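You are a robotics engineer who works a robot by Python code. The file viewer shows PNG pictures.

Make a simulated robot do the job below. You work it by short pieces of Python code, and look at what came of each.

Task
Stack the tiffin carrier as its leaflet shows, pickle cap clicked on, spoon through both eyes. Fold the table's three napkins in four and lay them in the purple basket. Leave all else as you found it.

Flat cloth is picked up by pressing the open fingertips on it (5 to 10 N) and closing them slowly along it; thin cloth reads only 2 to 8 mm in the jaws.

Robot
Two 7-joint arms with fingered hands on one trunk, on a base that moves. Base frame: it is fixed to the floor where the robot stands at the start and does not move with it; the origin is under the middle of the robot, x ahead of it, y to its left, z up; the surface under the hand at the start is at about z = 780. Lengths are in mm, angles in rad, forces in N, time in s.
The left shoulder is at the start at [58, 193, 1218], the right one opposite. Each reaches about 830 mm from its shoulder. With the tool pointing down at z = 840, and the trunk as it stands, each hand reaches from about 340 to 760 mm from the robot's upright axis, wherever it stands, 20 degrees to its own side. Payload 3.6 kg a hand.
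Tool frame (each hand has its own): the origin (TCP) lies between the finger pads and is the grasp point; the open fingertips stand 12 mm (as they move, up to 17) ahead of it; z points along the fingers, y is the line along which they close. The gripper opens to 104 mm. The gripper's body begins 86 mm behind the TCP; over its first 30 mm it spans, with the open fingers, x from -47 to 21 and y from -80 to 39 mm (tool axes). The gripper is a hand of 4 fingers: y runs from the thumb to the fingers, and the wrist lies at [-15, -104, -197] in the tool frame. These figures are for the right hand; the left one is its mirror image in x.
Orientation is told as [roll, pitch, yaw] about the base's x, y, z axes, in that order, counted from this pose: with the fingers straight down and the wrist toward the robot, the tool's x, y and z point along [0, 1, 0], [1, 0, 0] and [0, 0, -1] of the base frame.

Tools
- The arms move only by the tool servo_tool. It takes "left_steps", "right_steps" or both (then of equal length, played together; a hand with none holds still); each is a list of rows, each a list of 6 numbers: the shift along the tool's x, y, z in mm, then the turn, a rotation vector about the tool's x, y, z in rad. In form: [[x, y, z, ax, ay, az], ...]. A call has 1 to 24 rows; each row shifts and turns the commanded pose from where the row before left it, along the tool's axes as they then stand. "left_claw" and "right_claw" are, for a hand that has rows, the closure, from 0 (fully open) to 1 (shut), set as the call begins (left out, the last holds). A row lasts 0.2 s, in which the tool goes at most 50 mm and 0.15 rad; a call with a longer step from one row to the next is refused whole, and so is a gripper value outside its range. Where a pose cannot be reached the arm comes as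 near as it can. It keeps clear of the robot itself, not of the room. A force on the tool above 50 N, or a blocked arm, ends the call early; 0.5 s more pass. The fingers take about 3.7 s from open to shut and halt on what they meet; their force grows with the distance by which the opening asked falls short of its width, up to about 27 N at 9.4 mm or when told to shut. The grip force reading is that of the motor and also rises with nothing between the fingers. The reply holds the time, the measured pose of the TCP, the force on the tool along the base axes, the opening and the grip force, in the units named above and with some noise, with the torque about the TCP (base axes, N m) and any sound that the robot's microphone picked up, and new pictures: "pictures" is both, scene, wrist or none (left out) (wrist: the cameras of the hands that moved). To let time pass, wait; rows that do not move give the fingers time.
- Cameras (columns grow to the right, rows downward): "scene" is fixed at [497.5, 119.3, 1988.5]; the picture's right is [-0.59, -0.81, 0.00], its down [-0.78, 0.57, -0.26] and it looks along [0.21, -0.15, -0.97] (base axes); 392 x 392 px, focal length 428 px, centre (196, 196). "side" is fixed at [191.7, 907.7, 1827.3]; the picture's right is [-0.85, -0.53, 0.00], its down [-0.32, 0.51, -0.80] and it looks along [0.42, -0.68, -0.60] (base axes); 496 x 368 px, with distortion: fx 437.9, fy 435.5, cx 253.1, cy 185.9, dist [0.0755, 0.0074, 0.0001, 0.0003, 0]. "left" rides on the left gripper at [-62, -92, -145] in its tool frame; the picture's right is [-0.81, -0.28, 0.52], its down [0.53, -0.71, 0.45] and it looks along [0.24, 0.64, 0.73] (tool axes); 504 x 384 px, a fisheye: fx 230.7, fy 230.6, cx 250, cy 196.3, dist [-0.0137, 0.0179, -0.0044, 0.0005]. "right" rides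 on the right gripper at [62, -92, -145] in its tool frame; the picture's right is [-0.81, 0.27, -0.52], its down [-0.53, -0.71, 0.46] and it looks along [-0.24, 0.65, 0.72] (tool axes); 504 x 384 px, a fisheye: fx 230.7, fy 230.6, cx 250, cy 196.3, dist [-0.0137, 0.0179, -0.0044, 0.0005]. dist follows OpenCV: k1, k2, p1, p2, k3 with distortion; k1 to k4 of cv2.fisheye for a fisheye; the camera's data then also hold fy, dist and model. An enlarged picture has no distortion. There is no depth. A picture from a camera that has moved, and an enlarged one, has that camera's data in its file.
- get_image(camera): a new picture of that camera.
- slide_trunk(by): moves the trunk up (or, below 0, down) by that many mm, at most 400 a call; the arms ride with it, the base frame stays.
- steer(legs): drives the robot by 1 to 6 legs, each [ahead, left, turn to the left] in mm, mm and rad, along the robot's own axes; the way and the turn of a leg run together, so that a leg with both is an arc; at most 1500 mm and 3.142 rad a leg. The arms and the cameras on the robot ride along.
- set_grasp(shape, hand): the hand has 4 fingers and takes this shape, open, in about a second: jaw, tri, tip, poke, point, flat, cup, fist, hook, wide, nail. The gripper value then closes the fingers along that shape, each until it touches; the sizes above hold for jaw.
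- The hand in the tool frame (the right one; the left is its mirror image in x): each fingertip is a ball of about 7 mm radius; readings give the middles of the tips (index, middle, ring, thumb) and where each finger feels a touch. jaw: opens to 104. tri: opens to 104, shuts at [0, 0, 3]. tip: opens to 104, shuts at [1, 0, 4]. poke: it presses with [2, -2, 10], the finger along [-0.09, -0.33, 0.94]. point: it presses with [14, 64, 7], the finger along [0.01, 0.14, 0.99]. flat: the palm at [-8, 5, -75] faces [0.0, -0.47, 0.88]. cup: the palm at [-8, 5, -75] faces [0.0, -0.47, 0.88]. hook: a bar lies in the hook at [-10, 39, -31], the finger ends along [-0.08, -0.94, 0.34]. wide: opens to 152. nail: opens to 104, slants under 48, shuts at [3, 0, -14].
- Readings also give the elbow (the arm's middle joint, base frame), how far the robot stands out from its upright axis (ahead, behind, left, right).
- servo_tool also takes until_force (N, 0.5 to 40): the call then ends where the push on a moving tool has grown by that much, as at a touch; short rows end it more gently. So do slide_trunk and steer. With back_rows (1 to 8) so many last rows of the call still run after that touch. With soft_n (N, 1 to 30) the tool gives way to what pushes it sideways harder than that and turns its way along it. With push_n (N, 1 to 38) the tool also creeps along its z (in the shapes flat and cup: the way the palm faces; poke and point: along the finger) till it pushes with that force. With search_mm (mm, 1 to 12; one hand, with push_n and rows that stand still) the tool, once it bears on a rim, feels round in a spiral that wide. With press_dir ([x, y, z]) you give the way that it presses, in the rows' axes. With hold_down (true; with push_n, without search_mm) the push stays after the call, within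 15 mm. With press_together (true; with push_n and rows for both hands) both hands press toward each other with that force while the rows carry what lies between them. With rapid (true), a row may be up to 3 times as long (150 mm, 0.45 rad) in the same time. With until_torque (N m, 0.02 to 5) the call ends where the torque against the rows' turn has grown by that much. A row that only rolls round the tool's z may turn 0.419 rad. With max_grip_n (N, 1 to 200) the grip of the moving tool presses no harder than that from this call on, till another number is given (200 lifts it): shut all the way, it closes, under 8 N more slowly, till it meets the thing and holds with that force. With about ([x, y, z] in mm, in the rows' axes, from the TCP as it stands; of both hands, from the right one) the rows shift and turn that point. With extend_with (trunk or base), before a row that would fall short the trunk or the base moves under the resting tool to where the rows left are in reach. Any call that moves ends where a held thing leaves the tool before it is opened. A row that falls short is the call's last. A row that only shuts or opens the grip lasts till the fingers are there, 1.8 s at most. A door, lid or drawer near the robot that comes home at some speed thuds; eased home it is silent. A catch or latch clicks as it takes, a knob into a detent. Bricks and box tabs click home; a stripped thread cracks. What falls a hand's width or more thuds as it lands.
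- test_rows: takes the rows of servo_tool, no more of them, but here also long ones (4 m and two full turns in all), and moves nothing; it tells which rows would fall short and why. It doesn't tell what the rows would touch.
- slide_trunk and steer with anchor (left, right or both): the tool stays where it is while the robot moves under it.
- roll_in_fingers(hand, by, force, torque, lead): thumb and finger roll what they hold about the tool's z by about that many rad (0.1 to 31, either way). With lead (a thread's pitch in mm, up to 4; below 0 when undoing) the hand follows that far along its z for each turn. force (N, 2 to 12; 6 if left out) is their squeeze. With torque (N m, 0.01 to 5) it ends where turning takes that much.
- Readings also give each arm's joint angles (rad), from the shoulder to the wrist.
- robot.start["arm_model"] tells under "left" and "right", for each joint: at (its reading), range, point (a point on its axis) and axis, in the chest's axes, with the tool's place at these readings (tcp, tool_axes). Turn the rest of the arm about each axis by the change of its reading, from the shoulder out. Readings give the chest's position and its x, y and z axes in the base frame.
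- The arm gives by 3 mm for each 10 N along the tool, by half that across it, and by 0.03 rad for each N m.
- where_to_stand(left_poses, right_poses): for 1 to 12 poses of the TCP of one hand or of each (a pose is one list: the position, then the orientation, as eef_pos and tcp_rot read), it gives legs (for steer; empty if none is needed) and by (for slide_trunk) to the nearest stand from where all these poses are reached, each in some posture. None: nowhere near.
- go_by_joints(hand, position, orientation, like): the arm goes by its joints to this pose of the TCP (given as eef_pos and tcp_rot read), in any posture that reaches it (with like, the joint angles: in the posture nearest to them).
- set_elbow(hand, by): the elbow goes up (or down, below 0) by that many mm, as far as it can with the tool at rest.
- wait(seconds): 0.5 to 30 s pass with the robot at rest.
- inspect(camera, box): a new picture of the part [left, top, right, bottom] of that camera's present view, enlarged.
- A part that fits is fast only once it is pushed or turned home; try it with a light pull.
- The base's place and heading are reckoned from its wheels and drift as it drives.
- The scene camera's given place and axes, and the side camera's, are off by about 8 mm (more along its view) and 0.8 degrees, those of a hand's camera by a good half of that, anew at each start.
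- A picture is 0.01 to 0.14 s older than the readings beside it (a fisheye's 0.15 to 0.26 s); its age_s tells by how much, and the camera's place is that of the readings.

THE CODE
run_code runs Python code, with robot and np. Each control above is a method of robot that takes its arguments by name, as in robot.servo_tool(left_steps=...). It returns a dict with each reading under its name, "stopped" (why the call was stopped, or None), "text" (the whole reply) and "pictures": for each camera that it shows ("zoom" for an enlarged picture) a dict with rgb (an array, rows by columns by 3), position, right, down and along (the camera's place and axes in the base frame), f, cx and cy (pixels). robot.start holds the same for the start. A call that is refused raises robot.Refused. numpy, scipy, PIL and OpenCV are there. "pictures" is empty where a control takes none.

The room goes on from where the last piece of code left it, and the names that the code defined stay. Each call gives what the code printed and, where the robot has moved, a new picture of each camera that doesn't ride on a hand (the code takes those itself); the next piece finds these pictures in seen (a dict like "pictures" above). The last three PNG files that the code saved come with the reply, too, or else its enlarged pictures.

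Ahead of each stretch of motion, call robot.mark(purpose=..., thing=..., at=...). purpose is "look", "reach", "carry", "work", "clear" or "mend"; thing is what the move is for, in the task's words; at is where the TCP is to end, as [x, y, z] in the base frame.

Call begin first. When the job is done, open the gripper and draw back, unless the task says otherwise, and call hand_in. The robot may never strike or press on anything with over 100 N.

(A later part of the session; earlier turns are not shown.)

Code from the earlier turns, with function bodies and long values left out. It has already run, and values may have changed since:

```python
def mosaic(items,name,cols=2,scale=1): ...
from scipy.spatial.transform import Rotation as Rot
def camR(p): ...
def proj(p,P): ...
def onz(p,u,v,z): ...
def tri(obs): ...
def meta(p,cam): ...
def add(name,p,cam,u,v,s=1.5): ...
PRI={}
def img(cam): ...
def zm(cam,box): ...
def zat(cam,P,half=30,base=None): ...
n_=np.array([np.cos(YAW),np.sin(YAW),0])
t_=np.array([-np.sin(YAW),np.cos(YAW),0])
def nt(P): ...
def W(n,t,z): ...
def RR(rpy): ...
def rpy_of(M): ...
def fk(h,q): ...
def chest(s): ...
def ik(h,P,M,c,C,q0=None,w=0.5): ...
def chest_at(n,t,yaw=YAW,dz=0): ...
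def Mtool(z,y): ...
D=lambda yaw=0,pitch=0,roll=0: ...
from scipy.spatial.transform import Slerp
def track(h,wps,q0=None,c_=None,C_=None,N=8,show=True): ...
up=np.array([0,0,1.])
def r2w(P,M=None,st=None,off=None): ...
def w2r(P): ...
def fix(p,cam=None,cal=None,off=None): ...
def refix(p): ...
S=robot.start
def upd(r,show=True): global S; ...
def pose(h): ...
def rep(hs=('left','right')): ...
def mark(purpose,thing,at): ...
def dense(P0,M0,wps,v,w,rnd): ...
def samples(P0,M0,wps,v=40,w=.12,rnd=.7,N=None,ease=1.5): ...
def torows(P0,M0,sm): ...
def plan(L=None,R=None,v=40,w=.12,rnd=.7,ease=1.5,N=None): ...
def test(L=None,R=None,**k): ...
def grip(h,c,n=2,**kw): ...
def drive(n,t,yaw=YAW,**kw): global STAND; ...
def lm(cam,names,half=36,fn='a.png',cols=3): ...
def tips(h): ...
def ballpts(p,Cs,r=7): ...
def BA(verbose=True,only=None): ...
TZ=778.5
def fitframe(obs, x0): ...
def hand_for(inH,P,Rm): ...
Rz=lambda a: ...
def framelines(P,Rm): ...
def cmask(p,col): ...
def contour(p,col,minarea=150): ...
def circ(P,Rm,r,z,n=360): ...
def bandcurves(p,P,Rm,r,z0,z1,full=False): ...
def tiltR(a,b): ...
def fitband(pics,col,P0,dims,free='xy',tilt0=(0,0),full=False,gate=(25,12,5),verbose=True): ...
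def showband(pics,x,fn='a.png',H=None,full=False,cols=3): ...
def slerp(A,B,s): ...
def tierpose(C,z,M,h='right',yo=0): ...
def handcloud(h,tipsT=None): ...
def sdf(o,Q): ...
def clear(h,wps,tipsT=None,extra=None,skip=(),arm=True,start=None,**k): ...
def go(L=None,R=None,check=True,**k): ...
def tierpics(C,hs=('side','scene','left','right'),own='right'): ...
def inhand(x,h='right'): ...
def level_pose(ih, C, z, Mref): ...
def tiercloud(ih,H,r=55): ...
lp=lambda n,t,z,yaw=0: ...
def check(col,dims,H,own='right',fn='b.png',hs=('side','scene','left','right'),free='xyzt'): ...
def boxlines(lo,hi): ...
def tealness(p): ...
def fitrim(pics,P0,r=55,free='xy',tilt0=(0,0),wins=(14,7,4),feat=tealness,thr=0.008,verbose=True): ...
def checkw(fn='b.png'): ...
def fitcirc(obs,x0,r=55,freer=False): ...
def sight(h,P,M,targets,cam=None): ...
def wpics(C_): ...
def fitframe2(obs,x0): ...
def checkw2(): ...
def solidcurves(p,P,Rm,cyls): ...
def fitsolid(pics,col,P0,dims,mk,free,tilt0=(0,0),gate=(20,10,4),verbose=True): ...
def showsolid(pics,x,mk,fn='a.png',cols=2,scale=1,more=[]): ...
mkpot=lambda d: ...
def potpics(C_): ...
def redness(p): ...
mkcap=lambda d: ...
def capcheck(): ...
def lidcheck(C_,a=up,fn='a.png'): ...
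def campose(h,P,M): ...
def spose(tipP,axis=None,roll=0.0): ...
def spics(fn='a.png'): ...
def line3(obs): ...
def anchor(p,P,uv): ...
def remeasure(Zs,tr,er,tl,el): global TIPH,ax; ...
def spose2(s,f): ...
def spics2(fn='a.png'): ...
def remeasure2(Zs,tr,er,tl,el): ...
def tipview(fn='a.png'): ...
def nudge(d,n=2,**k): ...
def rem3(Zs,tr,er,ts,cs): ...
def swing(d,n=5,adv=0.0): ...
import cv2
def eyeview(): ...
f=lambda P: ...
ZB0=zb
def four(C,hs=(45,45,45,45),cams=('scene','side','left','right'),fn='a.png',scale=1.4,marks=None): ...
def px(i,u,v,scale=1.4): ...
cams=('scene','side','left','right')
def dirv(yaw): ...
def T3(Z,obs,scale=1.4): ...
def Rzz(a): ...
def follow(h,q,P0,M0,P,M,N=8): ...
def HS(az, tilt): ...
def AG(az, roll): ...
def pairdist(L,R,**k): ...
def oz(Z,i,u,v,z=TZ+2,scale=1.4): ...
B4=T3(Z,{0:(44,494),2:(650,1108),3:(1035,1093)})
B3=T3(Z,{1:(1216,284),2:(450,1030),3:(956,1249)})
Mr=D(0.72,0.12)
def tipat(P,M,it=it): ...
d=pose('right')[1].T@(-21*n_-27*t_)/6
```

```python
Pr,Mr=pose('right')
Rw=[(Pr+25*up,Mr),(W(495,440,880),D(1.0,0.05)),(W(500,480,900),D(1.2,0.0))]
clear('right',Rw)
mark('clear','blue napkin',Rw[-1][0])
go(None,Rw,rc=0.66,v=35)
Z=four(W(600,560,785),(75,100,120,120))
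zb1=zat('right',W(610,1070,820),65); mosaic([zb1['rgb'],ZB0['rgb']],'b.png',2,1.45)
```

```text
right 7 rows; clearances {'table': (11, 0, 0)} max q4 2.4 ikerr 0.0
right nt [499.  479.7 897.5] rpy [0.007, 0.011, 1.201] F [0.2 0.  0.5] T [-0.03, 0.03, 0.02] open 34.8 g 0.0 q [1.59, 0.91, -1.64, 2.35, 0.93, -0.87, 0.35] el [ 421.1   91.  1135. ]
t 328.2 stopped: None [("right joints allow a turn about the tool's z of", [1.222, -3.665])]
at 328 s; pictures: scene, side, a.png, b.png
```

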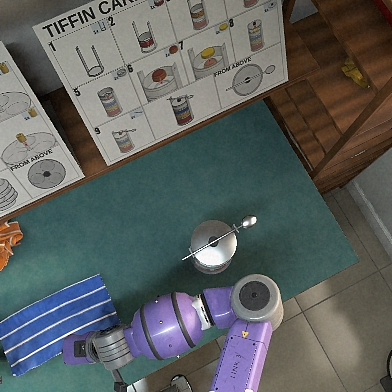

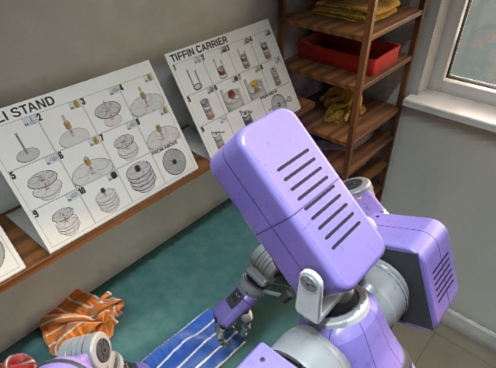

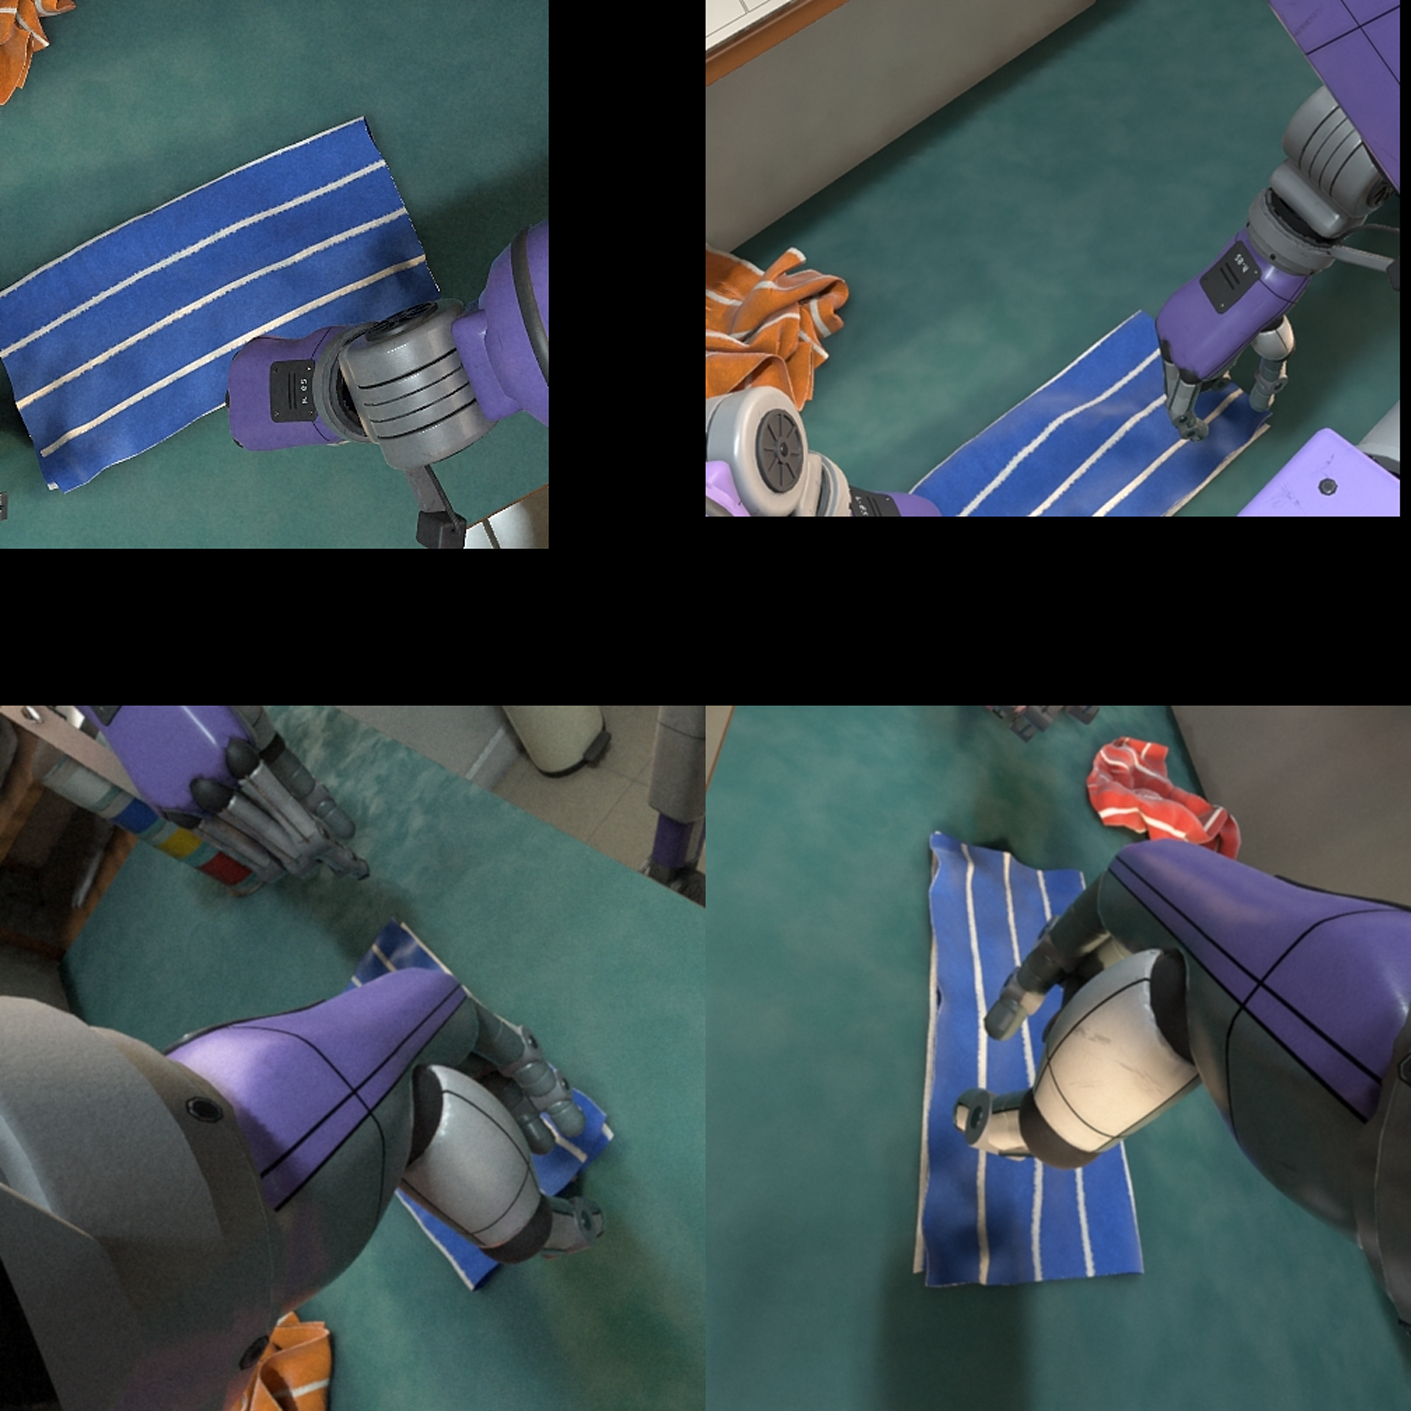

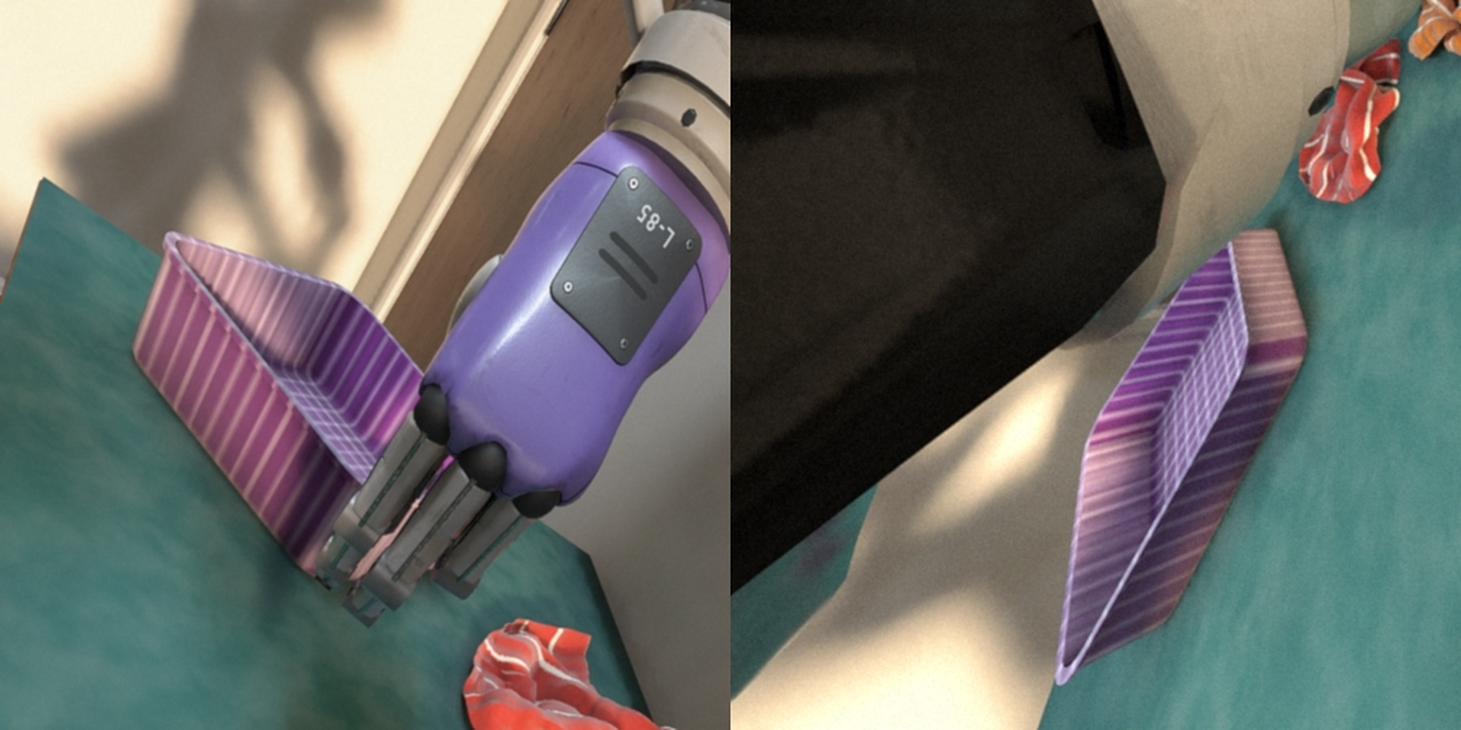

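```python
s=1.45
for a,b_ in [((170,233),(1062-731,684)),((345,288),(1093-731,425)),((135,357),(1166-731,622))]:
    P,e=tri([(zb1,a[0]/s,a[1]/s),(ZB0,b_[0]/s,b_[1]/s)]); print(nt(P),e)
for u,v in [(502,241),(518,345),(515,362)]: print(nt(onz(ZB0,u/s,v/s,848)))
print('strip')
for i,u,v,z in [(0,364,118,786),(0,65,492,783),(0,49,488,781),(0,0,297,786),(0,180,196,786),(0,225,404,783),(0,140,450,783),(3,926,1285,782),(3,914,1272,780),(3,1143,1272,786),(2,473,1288,786),(2,500,1265,786)]: print(i,u,v,nt(oz(Z,i,u,v,z)))
zs=[zat('right',W(530,558,781),25),zat('scene',W(530,558,781),16),zat('side',W(530,558,781),16),zat('side',W(680,558,785),16),zat('scene',W(680,558,785),16)]
mosaic([z['rgb'] for z in zs],'b.png',3,0.98)
```

```text
[ 455.5 1088.3  846.6] [3.4, 3.4]
[ 636.  1337.8  814. ] [8.0, 8.0]
[ 460.5 1100.5  766.7] [1.7, 1.7]
[ 733.6 1019.2  848. ]
[612.  915.8 848. ]
[599.4 913.5 848. ]
strip
0 364 118 [670.5 401.5 786. ]
0 65 492 [526.  700.1 783. ]
0 49 488 [533.8 710.3 781. ]
0 0 297 [673.1 693.2 786. ]
0 180 196 [680.2 547.5 786. ]
0 225 404 [529.1 574.8 783. ]
0 140 450 [527.9 641.6 783. ]
3 926 1285 [526.6 406.  782. ]
3 914 1272 [520.9 411.6 780. ]
3 1143 1272 [671.3 405.6 786. ]
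2 473 1288 [682.7 708.9 786. ]
2 500 1265 [655.8 713.  786. ]
at 328 s; pictures: b.png
```

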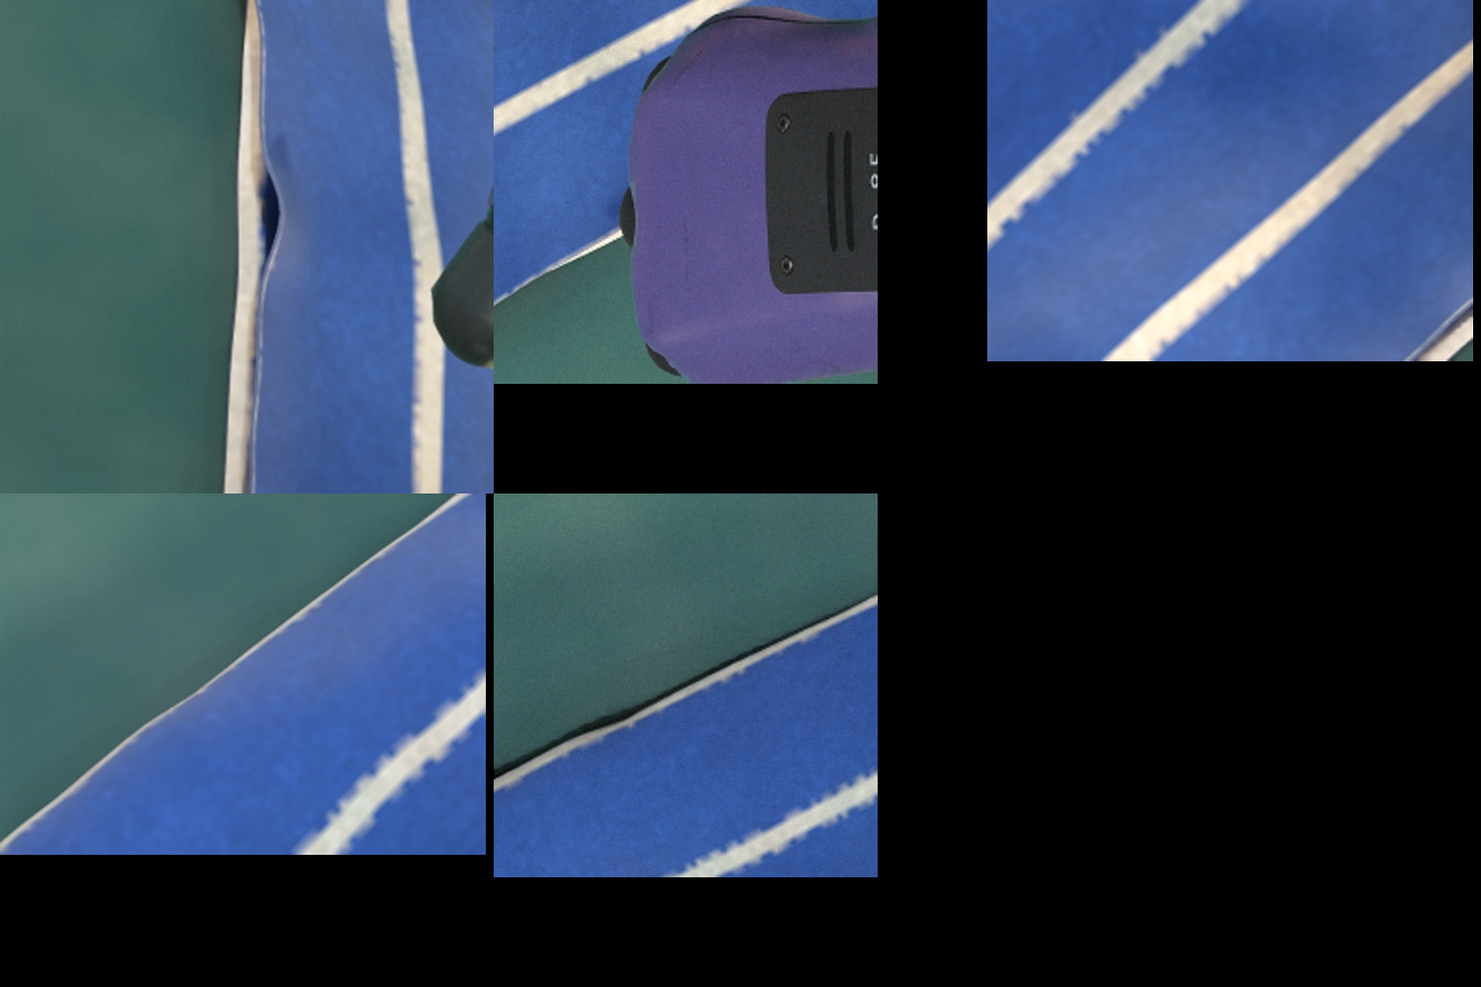

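```python
def trk(h,q,wps,c,C,P0=None,M0=None):
    p,M,_=fk(h,q); P0=c+C@p; M0=C@M
    for nm,P,M in wps:
        sl=Slerp([0,1],Rot.from_matrix([M0,M])); w=0
        for s in np.linspace(0,1,9)[1:]:
            q,e,er,pts=ik(h,P0+(P-P0)*s,sl(s).as_matrix(),c,C,q); w=max(w,e+300*er)
        print(h,nm,round(w,1),q.round(2).tolist(),'el',nt(pts[3]).round(),'wr',nt(pts[5]).round()); P0,M0=P,M
    return q
c_,C_=r2w(*chest(S)); c2=c_+275*t_; print(nt(c_))
BC=W(600,1058,TZ); e1=dirv(-0.88); e2=dirv(0.69)
trk('right',np.array(S['right_joint angles']),[('now',*pose('right')),('pick',W(675,558,790),D(1.57)),('lift',W(675,558,980),D(1.57)),('over',BC+70*e1+70*e2+260*up,D(0.69)),('end',BC+70*e1-60*e2+50*up,D(0.69,-0.4))],c2,C_)
trk('left',np.array(S['left_joint angles']),[('now',*pose('left')),('pick',W(530,558,790),D(-1.57)),('lift',W(530,558,980),D(-1.57)),('over',BC-70*e1+70*e2+260*up,D(-2.45)),('end',BC-70*e1-60*e2+50*up,D(-2.45,0.6))],c2,C_)
```

```text
[ 206.8  518.2 1226.4]
right now 0.0 [1.64, 1.64, -1.68, 2.07, 1.99, -0.78, -1.1] el [ 229.  287. 1213.] wr [ 478.  378. 1096.]
right pick 0.0 [1.54, 0.81, -1.61, 1.12, 2.18, -1.01, -1.6] el [ 438.  395. 1117.] wr [690. 454. 987.]
right lift 0.0 [1.9, 0.99, -1.58, 1.44, 2.15, -1.24, -1.25] el [ 419.  355. 1202.] wr [ 690.  454. 1177.]
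right over 0.0 [2.14, -0.24, -1.74, 1.06, 1.38, -0.95, 0.75] el [ 518.  704. 1260.] wr [ 628.  971. 1236.]
right end 0.0 [1.58, 0.14, -2.0, 1.76, -0.11, -1.0, 1.69] el [ 508.  581. 1086.] wr [474. 844. 969.]
left now 0.0 [1.93, 0.32, -1.83, 1.82, 1.59, -0.99, -0.43] el [ 530. 1056. 1195.] wr [ 571.  780. 1119.]
left pick 0.0 [1.57, -0.08, -1.85, 1.32, 1.26, -0.61, -0.08] el [ 505.  931. 1087.] wr [545. 663. 987.]
left lift 0.0 [1.9, -0.02, -1.62, 1.62, 1.44, -0.88, 0.09] el [ 536.  951. 1193.] wr [ 545.  663. 1177.]
left over 0.0 [2.03, 1.03, -1.59, 1.22, 2.12, -1.99, -2.14] el [ 411. 1238. 1227.] wr [ 699. 1212. 1236.]
left end 0.0 [1.66, 1.21, -1.83, 2.19, 1.17, -1.19, -1.38] el [ 354. 1267. 1168.] wr [ 499. 1046. 1050.]
at 328 s; pictures: none, as the robot has not moved
```

```python
mark('reach','middle line of the blue napkin',W(530,558,793))
drive(168,790,anchor='both')
upd(robot.set_grasp(shape='tip',hand='left'),False)
rep()
Z=four(W(600,560,785),(75,100,120,120))
```

```text
left nt [544.2 744.9 899.5] rpy [0.005, 0.298, -1.905] F [-0.3 -0.   0. ] T [-0.03, -0.04, 0.0] open 30.8 g 0.2 q [1.93, 0.33, -1.83, 1.84, 1.59, -0.99, -0.42] el [ 544.3 1049.1 1195. ]
right nt [496.9 479.8 897.2] rpy [0.007, 0.01, 1.191] F [0.2 0.1 0.5] T [-0.06, 0.04, 0.01] open 35.5 g 0.1 q [1.58, 1.64, -1.62, 2.08, 1.98, -0.76, -1.09] el [ 228.2  283.3 1215. ]
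t 334.2 stopped: None []
base [168.2 793.6   0.1] [291.3, 754.9, -0.168] [470.0, 260.0, 330.0, 570.0]
left nt [544.2 745.4 899.5] rpy [0.005, 0.298, -1.905] F [-0.3 -0.   0. ] T [-0.02, -0.04, 0.01] open 96.8 g 0.1 q [1.93, 0.33, -1.83, 1.84, 1.59, -0.99, -0.42] el [ 544.3 1049.1 1195. ]
right nt [497.  480.1 897.3] rpy [0.007, 0.01, 1.191] F [0.2 0.1 0.5] T [-0.06, 0.03, 0.01] open 35.5 g 0.0 q [1.58, 1.64, -1.62, 2.08, 1.98, -0.76, -1.09] el [ 228.2  283.3 1215. ]
t 335.1 stopped: None []
at 335 s; pictures: scene, side, a.png
```

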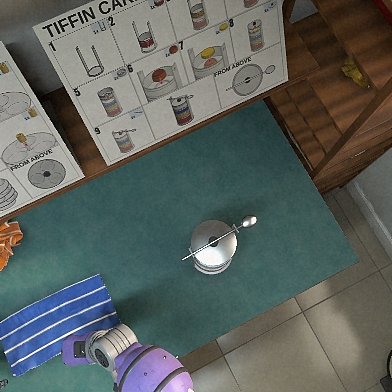

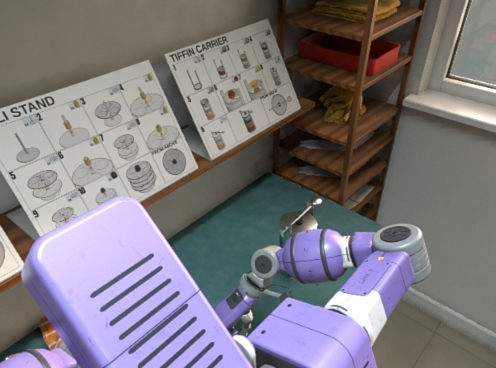

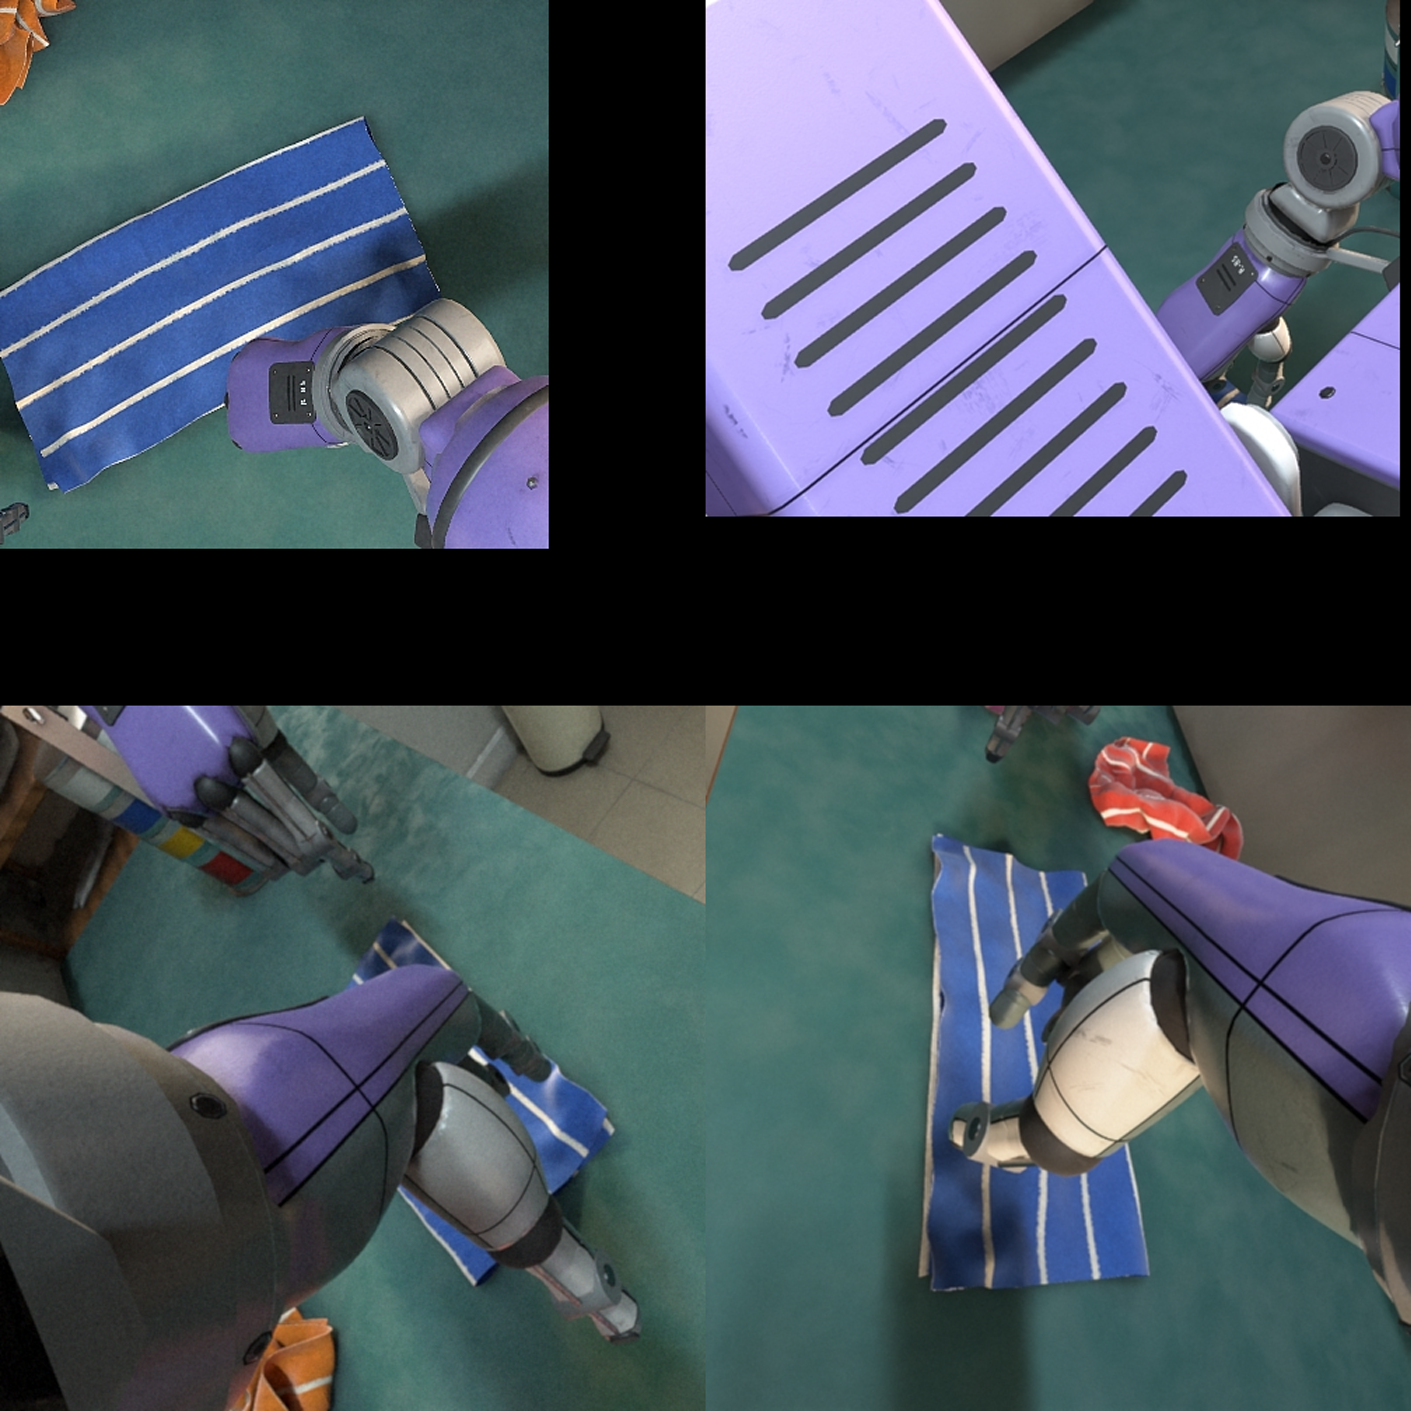

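```python
F={'s3a':{0:(384,162),3:(1097,1279)},'s3b':{0:(405,209),3:(1045,1284)},'s3c':{0:(425,259),3:(989,1288)},'s3d':{0:(49,488),2:(612,1135),3:(936,834)},'s3e':{0:(43,453),2:(586,1156),3:(967,848)},'s3f':{0:(18,405),3:(1008,854)}}
for k,v in F.items():
    for i,uv in v.items(): add(k,Z[i],cams[i],*px(i,*uv),1.5)
    PRI[k]=(oz(Z,0,*v[0],z=783),np.array([50,50,3.]))
BA(only=list(F)); rep()
```

```text
scene [-1.   0.8  4.8] [-0.85, -0.42, -0.19]
side [ 1.6 -2.6 -6.8] [0.34, -0.16, -0.35]
left [ -2.4  -1.8 -11.3] [-1.01, -0.03, -0.0]
right [-5.4 -2.2 -9. ] [0.21, 0.17, 0.2]
stand 1 [-3.6  2.4  0.1] 0.31
stand 2 [-1.4 11.9  0.1] 0.64
stand 3 [-1.7 12.3  0. ] 1.0
s3a [634.1 401.8 781.8] [('sc', 0.5), ('ri', 0.5)]
s3b [595.5 401.4 782.4] [('sc', 0.5), ('ri', 0.4)]
s3c [556.7 401.9 785.5] [('sc', 1.1), ('ri', 0.7)]
s3d [534.4 710.7 780.3] [('sc', 0.4), ('le', 2.0), ('ri', 4.2)]
s3e [558.5 706.3 780.4] [('sc', 0.4), ('le', 0.9), ('ri', 0.8)]
s3f [596.3 709.7 783.9] [('sc', 0.9), ('ri', 2.0)]
left nt [541.9 743.9 899.4] rpy [0.005, 0.298, -1.899] F [-0.3 -0.   0. ] T [-0.02, -0.04, 0.01] open 96.8 g 0.1 q [1.93, 0.33, -1.83, 1.84, 1.59, -0.99, -0.42] el [ 544.3 1049.1 1195. ]
right nt [496.2 478.3 897.2] rpy [0.007, 0.01, 1.197] F [0.2 0.1 0.5] T [-0.06, 0.03, 0.01] open 35.5 g 0.0 q [1.58, 1.64, -1.62, 2.08, 1.98, -0.76, -1.09] el [ 228.2  283.3 1215. ]
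t 335.1 stopped: None []
at 335 s; pictures: none, as the robot has not moved
```

```python
PF=W(673,556,TZ); PN=W(531,556,TZ)
Rw=[(W(610,520,880),D(1.45)),(PF+45*up,D(1.57)),(PF+20*up,D(1.57))]
Lw=[(W(535,680,890),D(-1.75,0.15)),(PN+60*up+15*t_,D(-1.57)),(PN+35*up,D(-1.57))]
clear('left',Lw); clear('right',Rw)
mark('reach','middle line of the blue napkin',PF+12*up)
go(Lw,Rw,lc=0.64,rc=0.64,v=28)
print(S['left_fingertips'],S['right_fingertips'])
def gnd(h): return [np.r_[tips(h)[i][:2],TZ+2] for i in (0,3)]
Z=four(W(600,556,785),(50,100,110,110),marks=gnd('left')+gnd('right'),cams=('scene','scene','left','right'))
```

```text
left 7 rows; clearances {'table': (24, 6, 0)} max q4 1.83 ikerr 0.0
right 8 rows; clearances {'table': (6, 7, 0)} max q4 2.04 ikerr 0.0
left nt [530.7 555.6 813.8] rpy [0.0, 0.002, -1.575] F [-0.1 -0.   0.3] T [0.02, -0.01, 0.01] open 36.0 g 0.0 q [1.58, -0.06, -1.78, 1.39, 1.24, -0.68, -0.06] el [ 521.   929.3 1092. ]
right nt [673.2 556.  798.6] rpy [0.003, 0.002, 1.565] F [0.1 0.1 0.5] T [-0.06, 0.01, 0.01] open 37.5 g 0.1 q [1.52, 0.82, -1.54, 1.16, 2.11, -1.03, -1.54] el [ 434.8  382.3 1115. ]
t 337.9 stopped: None [("left joints allow a turn about the tool's z of", [0.873, -1.745]), ("right joints allow a turn about the tool's z of", [0.698, -1.745])]
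[[0.0, 25.1, 3.9], [9.3, -4.2, -47.4], [24.7, -6.6, -54.4], [0.1, -27.0, 3.6]] [[0.1, 25.4, 4.5], [-7.9, -4.1, -47.1], [-25.0, -6.6, -54.7], [-0.6, -26.9, 3.0]]
at 338 s; pictures: scene, side, a.png
```

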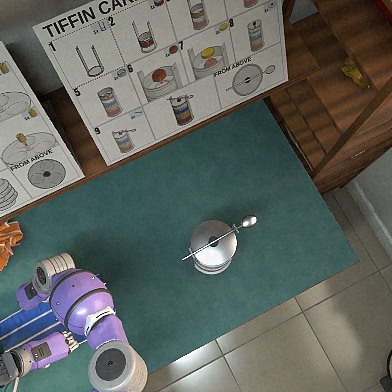

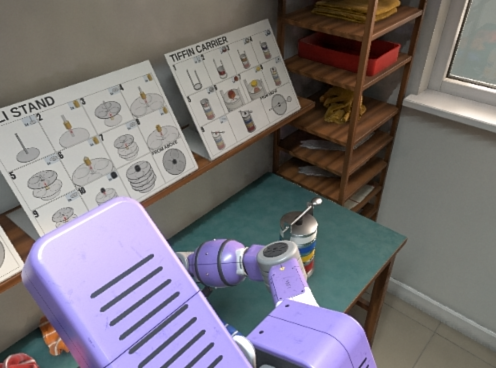

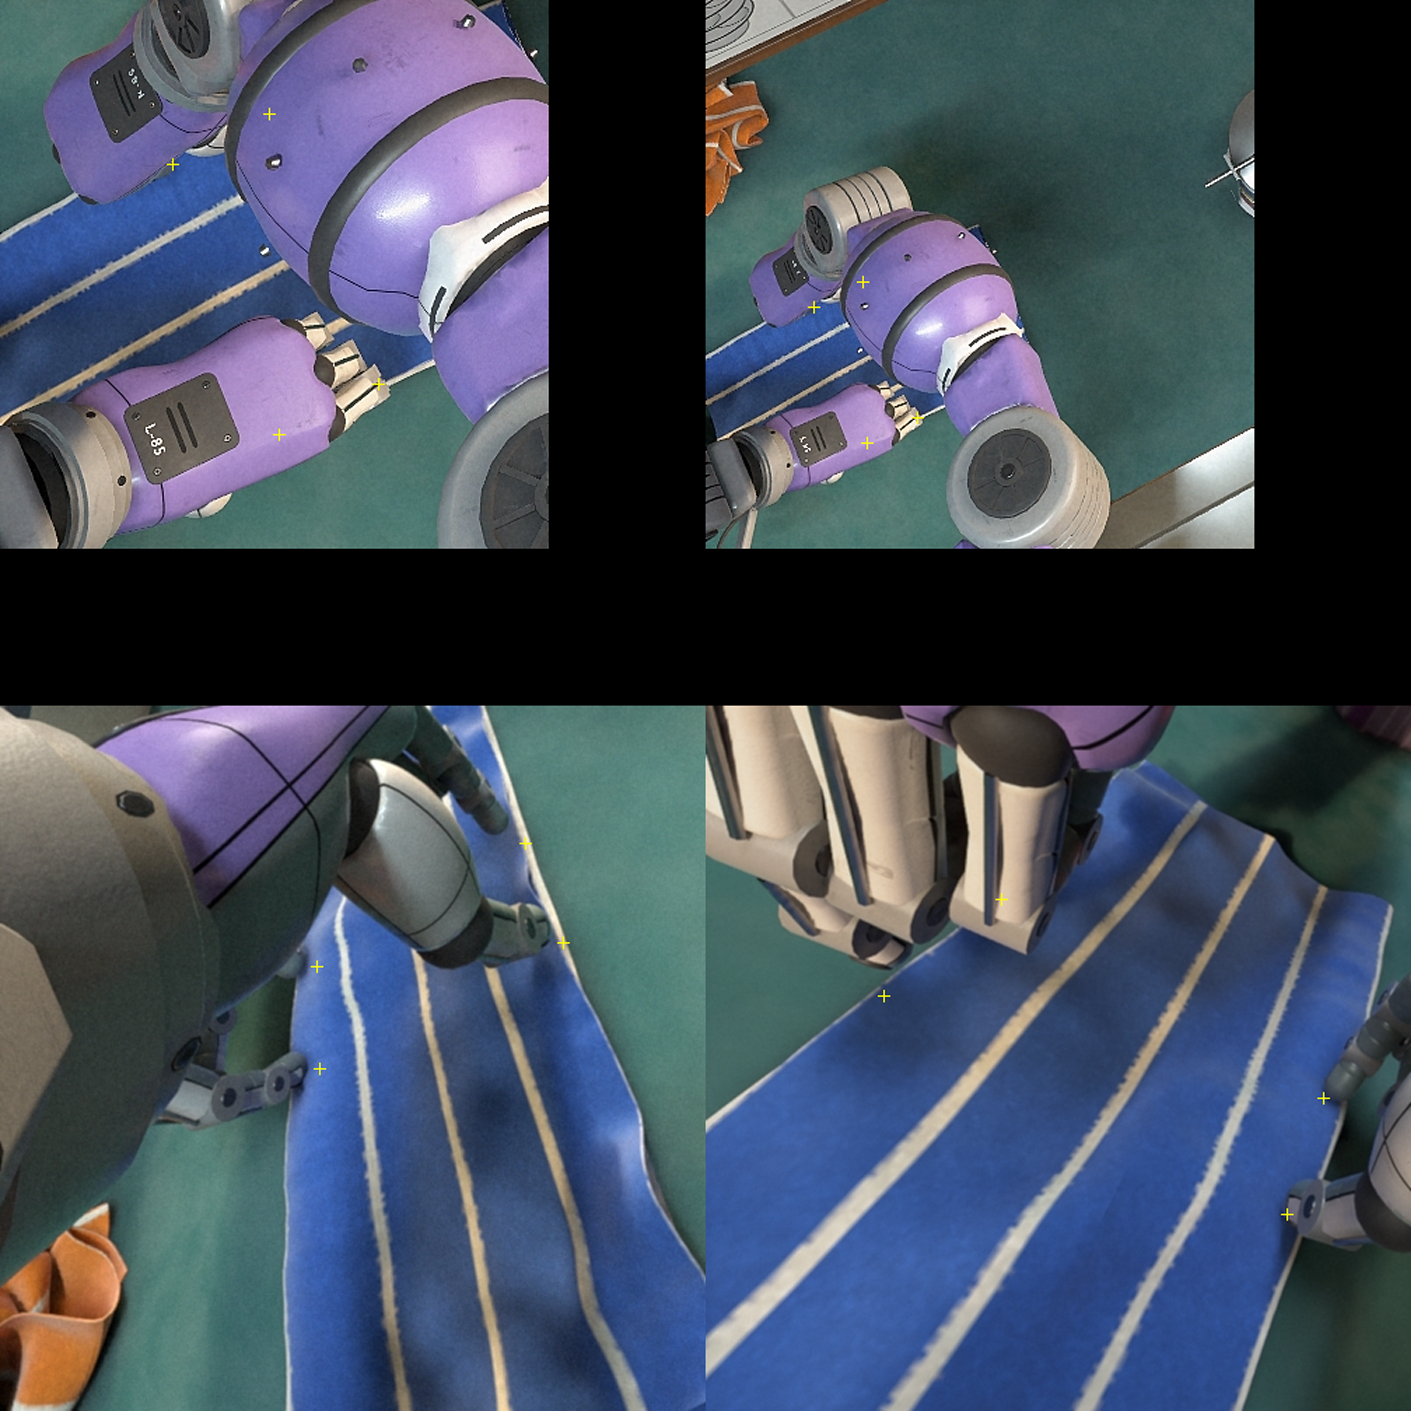

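```python
def pinch(h,F=6.5,n=3,dz=2.5):
    k=h+'_steps'
    upd(robot.servo_tool(**{k:[[0,0,dz,0,0,0]]*n+[[0]*6]},push_n=F),False); rep([h]); print(S[h+'_fingertips'])
    if S[h+'_wrist_force'][2]<F-2.5:
        upd(robot.servo_tool(**{k:[[0]*6]*3},push_n=F),False); rep([h])
    upd(robot.servo_tool(**{k:[[0]*6]*6,h+'_claw':1.0},push_n=F),False); rep([h]); print(S[h+'_fingertips'])
mark('work','pinch the closed end of the middle line',PF+12*up)
pinch('right',n=2,dz=3)
Z=four(W(600,556,785),(50,100,110,110),marks=gnd('left')+gnd('right'),cams=('scene','scene','left','right'))
```

```text
right nt [673.6 556.4 791.3] rpy [-0.002, 0.005, 1.567] F [ 0.3 -0.1 11.4] T [-0.19, 0.05, -0.02] open 38.8 g 0.1 q [1.5, 0.81, -1.54, 1.13, 2.11, -1.03, -1.56] el [ 436.3  385.5 1110. ]
t 338.8 stopped: None [('right_touch', [[3.3, 27.1, 11.7], None, None, None]), ("right joints allow a turn about the tool's z of", [0.698, -1.571])]
[[0.1, 25.4, 4.5], [-7.9, -4.1, -47.1], [-25.0, -6.6, -54.7], [-0.6, -26.9, 3.0]]
right nt [673.6 554.3 790.7] rpy [-0.0, 0.007, 1.568] F [-0.3 -3.2  6.4] T [-0.16, 0.04, 0.0] open 0.0 g 27.0 q [1.5, 0.81, -1.53, 1.13, 2.1, -1.03, -1.56] el [ 436.3  385.5 1110. ]
t 342.4 stopped: None [('left_mean force', [-0.1, -0.04, 0.25]), ('right_mean force', [-0.63, -2.72, 6.16]), ("right joints allow a turn about the tool's z of", [0.698, -1.571])]
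[[3.3, -2.5, 1.7], [-7.3, -3.4, -59.1], [-25.0, -5.1, -65.8], [0.2, -13.3, 2.6]]
at 342 s; pictures: scene, side, a.png
```

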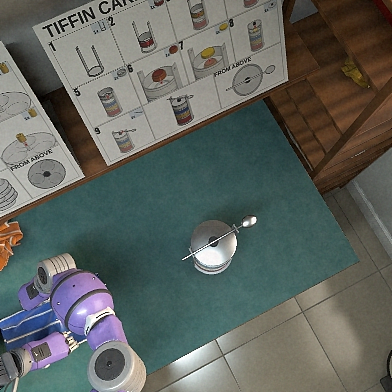

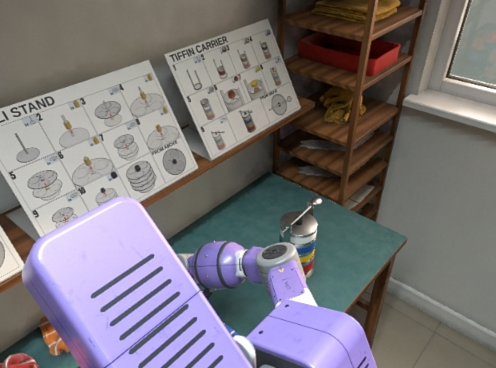

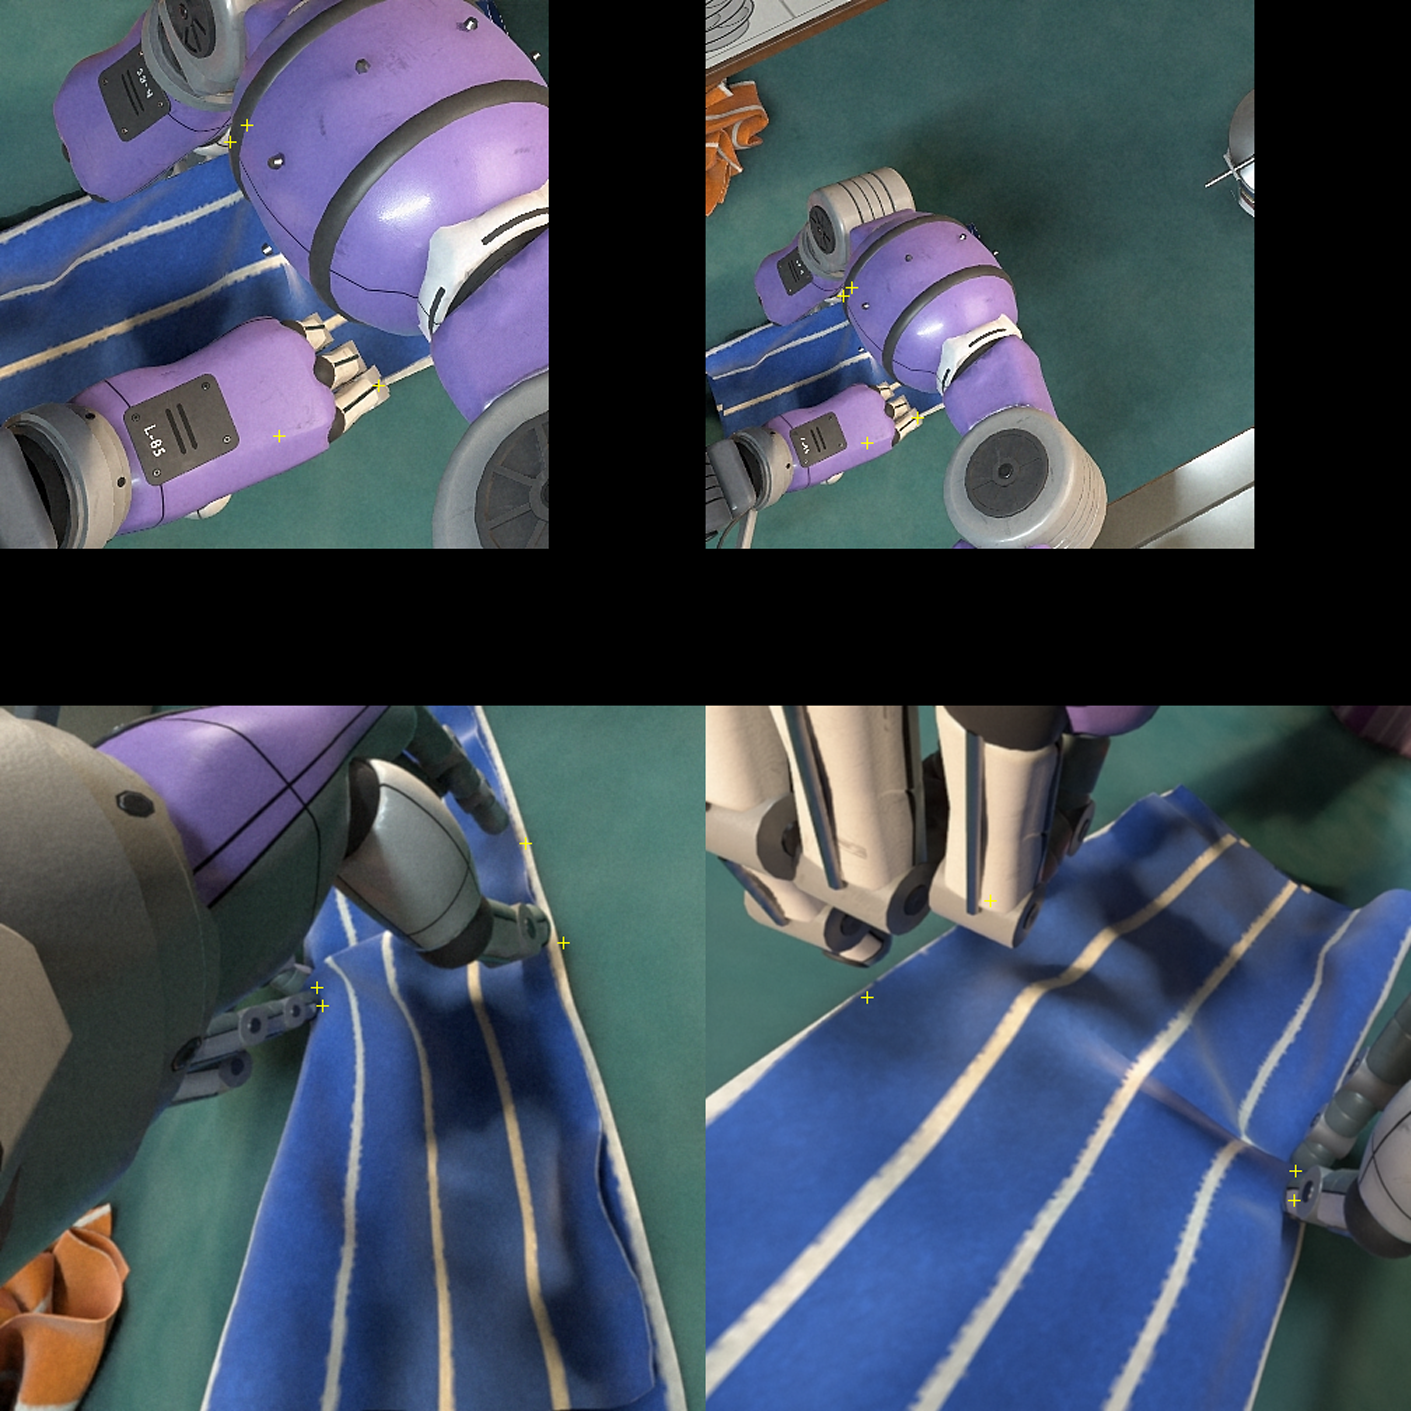

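```python
Pr,Mr=pose('right')
go(None,[(W(675,557,797),Mr),(W(681,560,803),Mr)],v=6)
zs=[zat('left',W(531,556,781),45),zat('right',W(531,556,781),45),zat('left',W(675,556,790),40),zat('right',W(670,556,790),55)]
def show4(zs,fn='a.png',scale=1.4,marks=None):
    big=np.zeros((504*((len(zs)+1)//2),1008,3),np.uint8)
    for i,z in enumerate(zs):
        im=np.ascontiguousarray(z['rgb'].copy())
        for P in (marks or []):
            u,v=proj(z,P)[0]
            if abs(u)<2000 and abs(v)<2000: cv2.drawMarker(im,(int(round(u)),int(round(v))),(255,255,0),cv2.MARKER_CROSS,9,1)
        big[(i//2)*504:(i//2)*504+im.shape[0],(i%2)*504:(i%2)*504+im.shape[1]]=im
    from PIL import Image
    Image.fromarray(cv2.resize(big,None,fx=scale,fy=scale,interpolation=cv2.INTER_CUBIC)).save(fn); return zs
Z=show4(zs,marks=gnd('left'))
```

```text
right nt [679.9 561.7 800.8] rpy [0.002, 0.003, 1.572] F [0.1 0.1 0.4] T [-0.07, 0.04, 0.03] open 0.0 g 27.6 q [1.52, 0.8, -1.52, 1.13, 2.1, -1.05, -1.54] el [ 439.9  388.1 1113. ]
t 343.7 stopped: None [("right joints allow a turn about the tool's z of", [0.698, -1.571])]
at 344 s; pictures: scene, side, a.png
```

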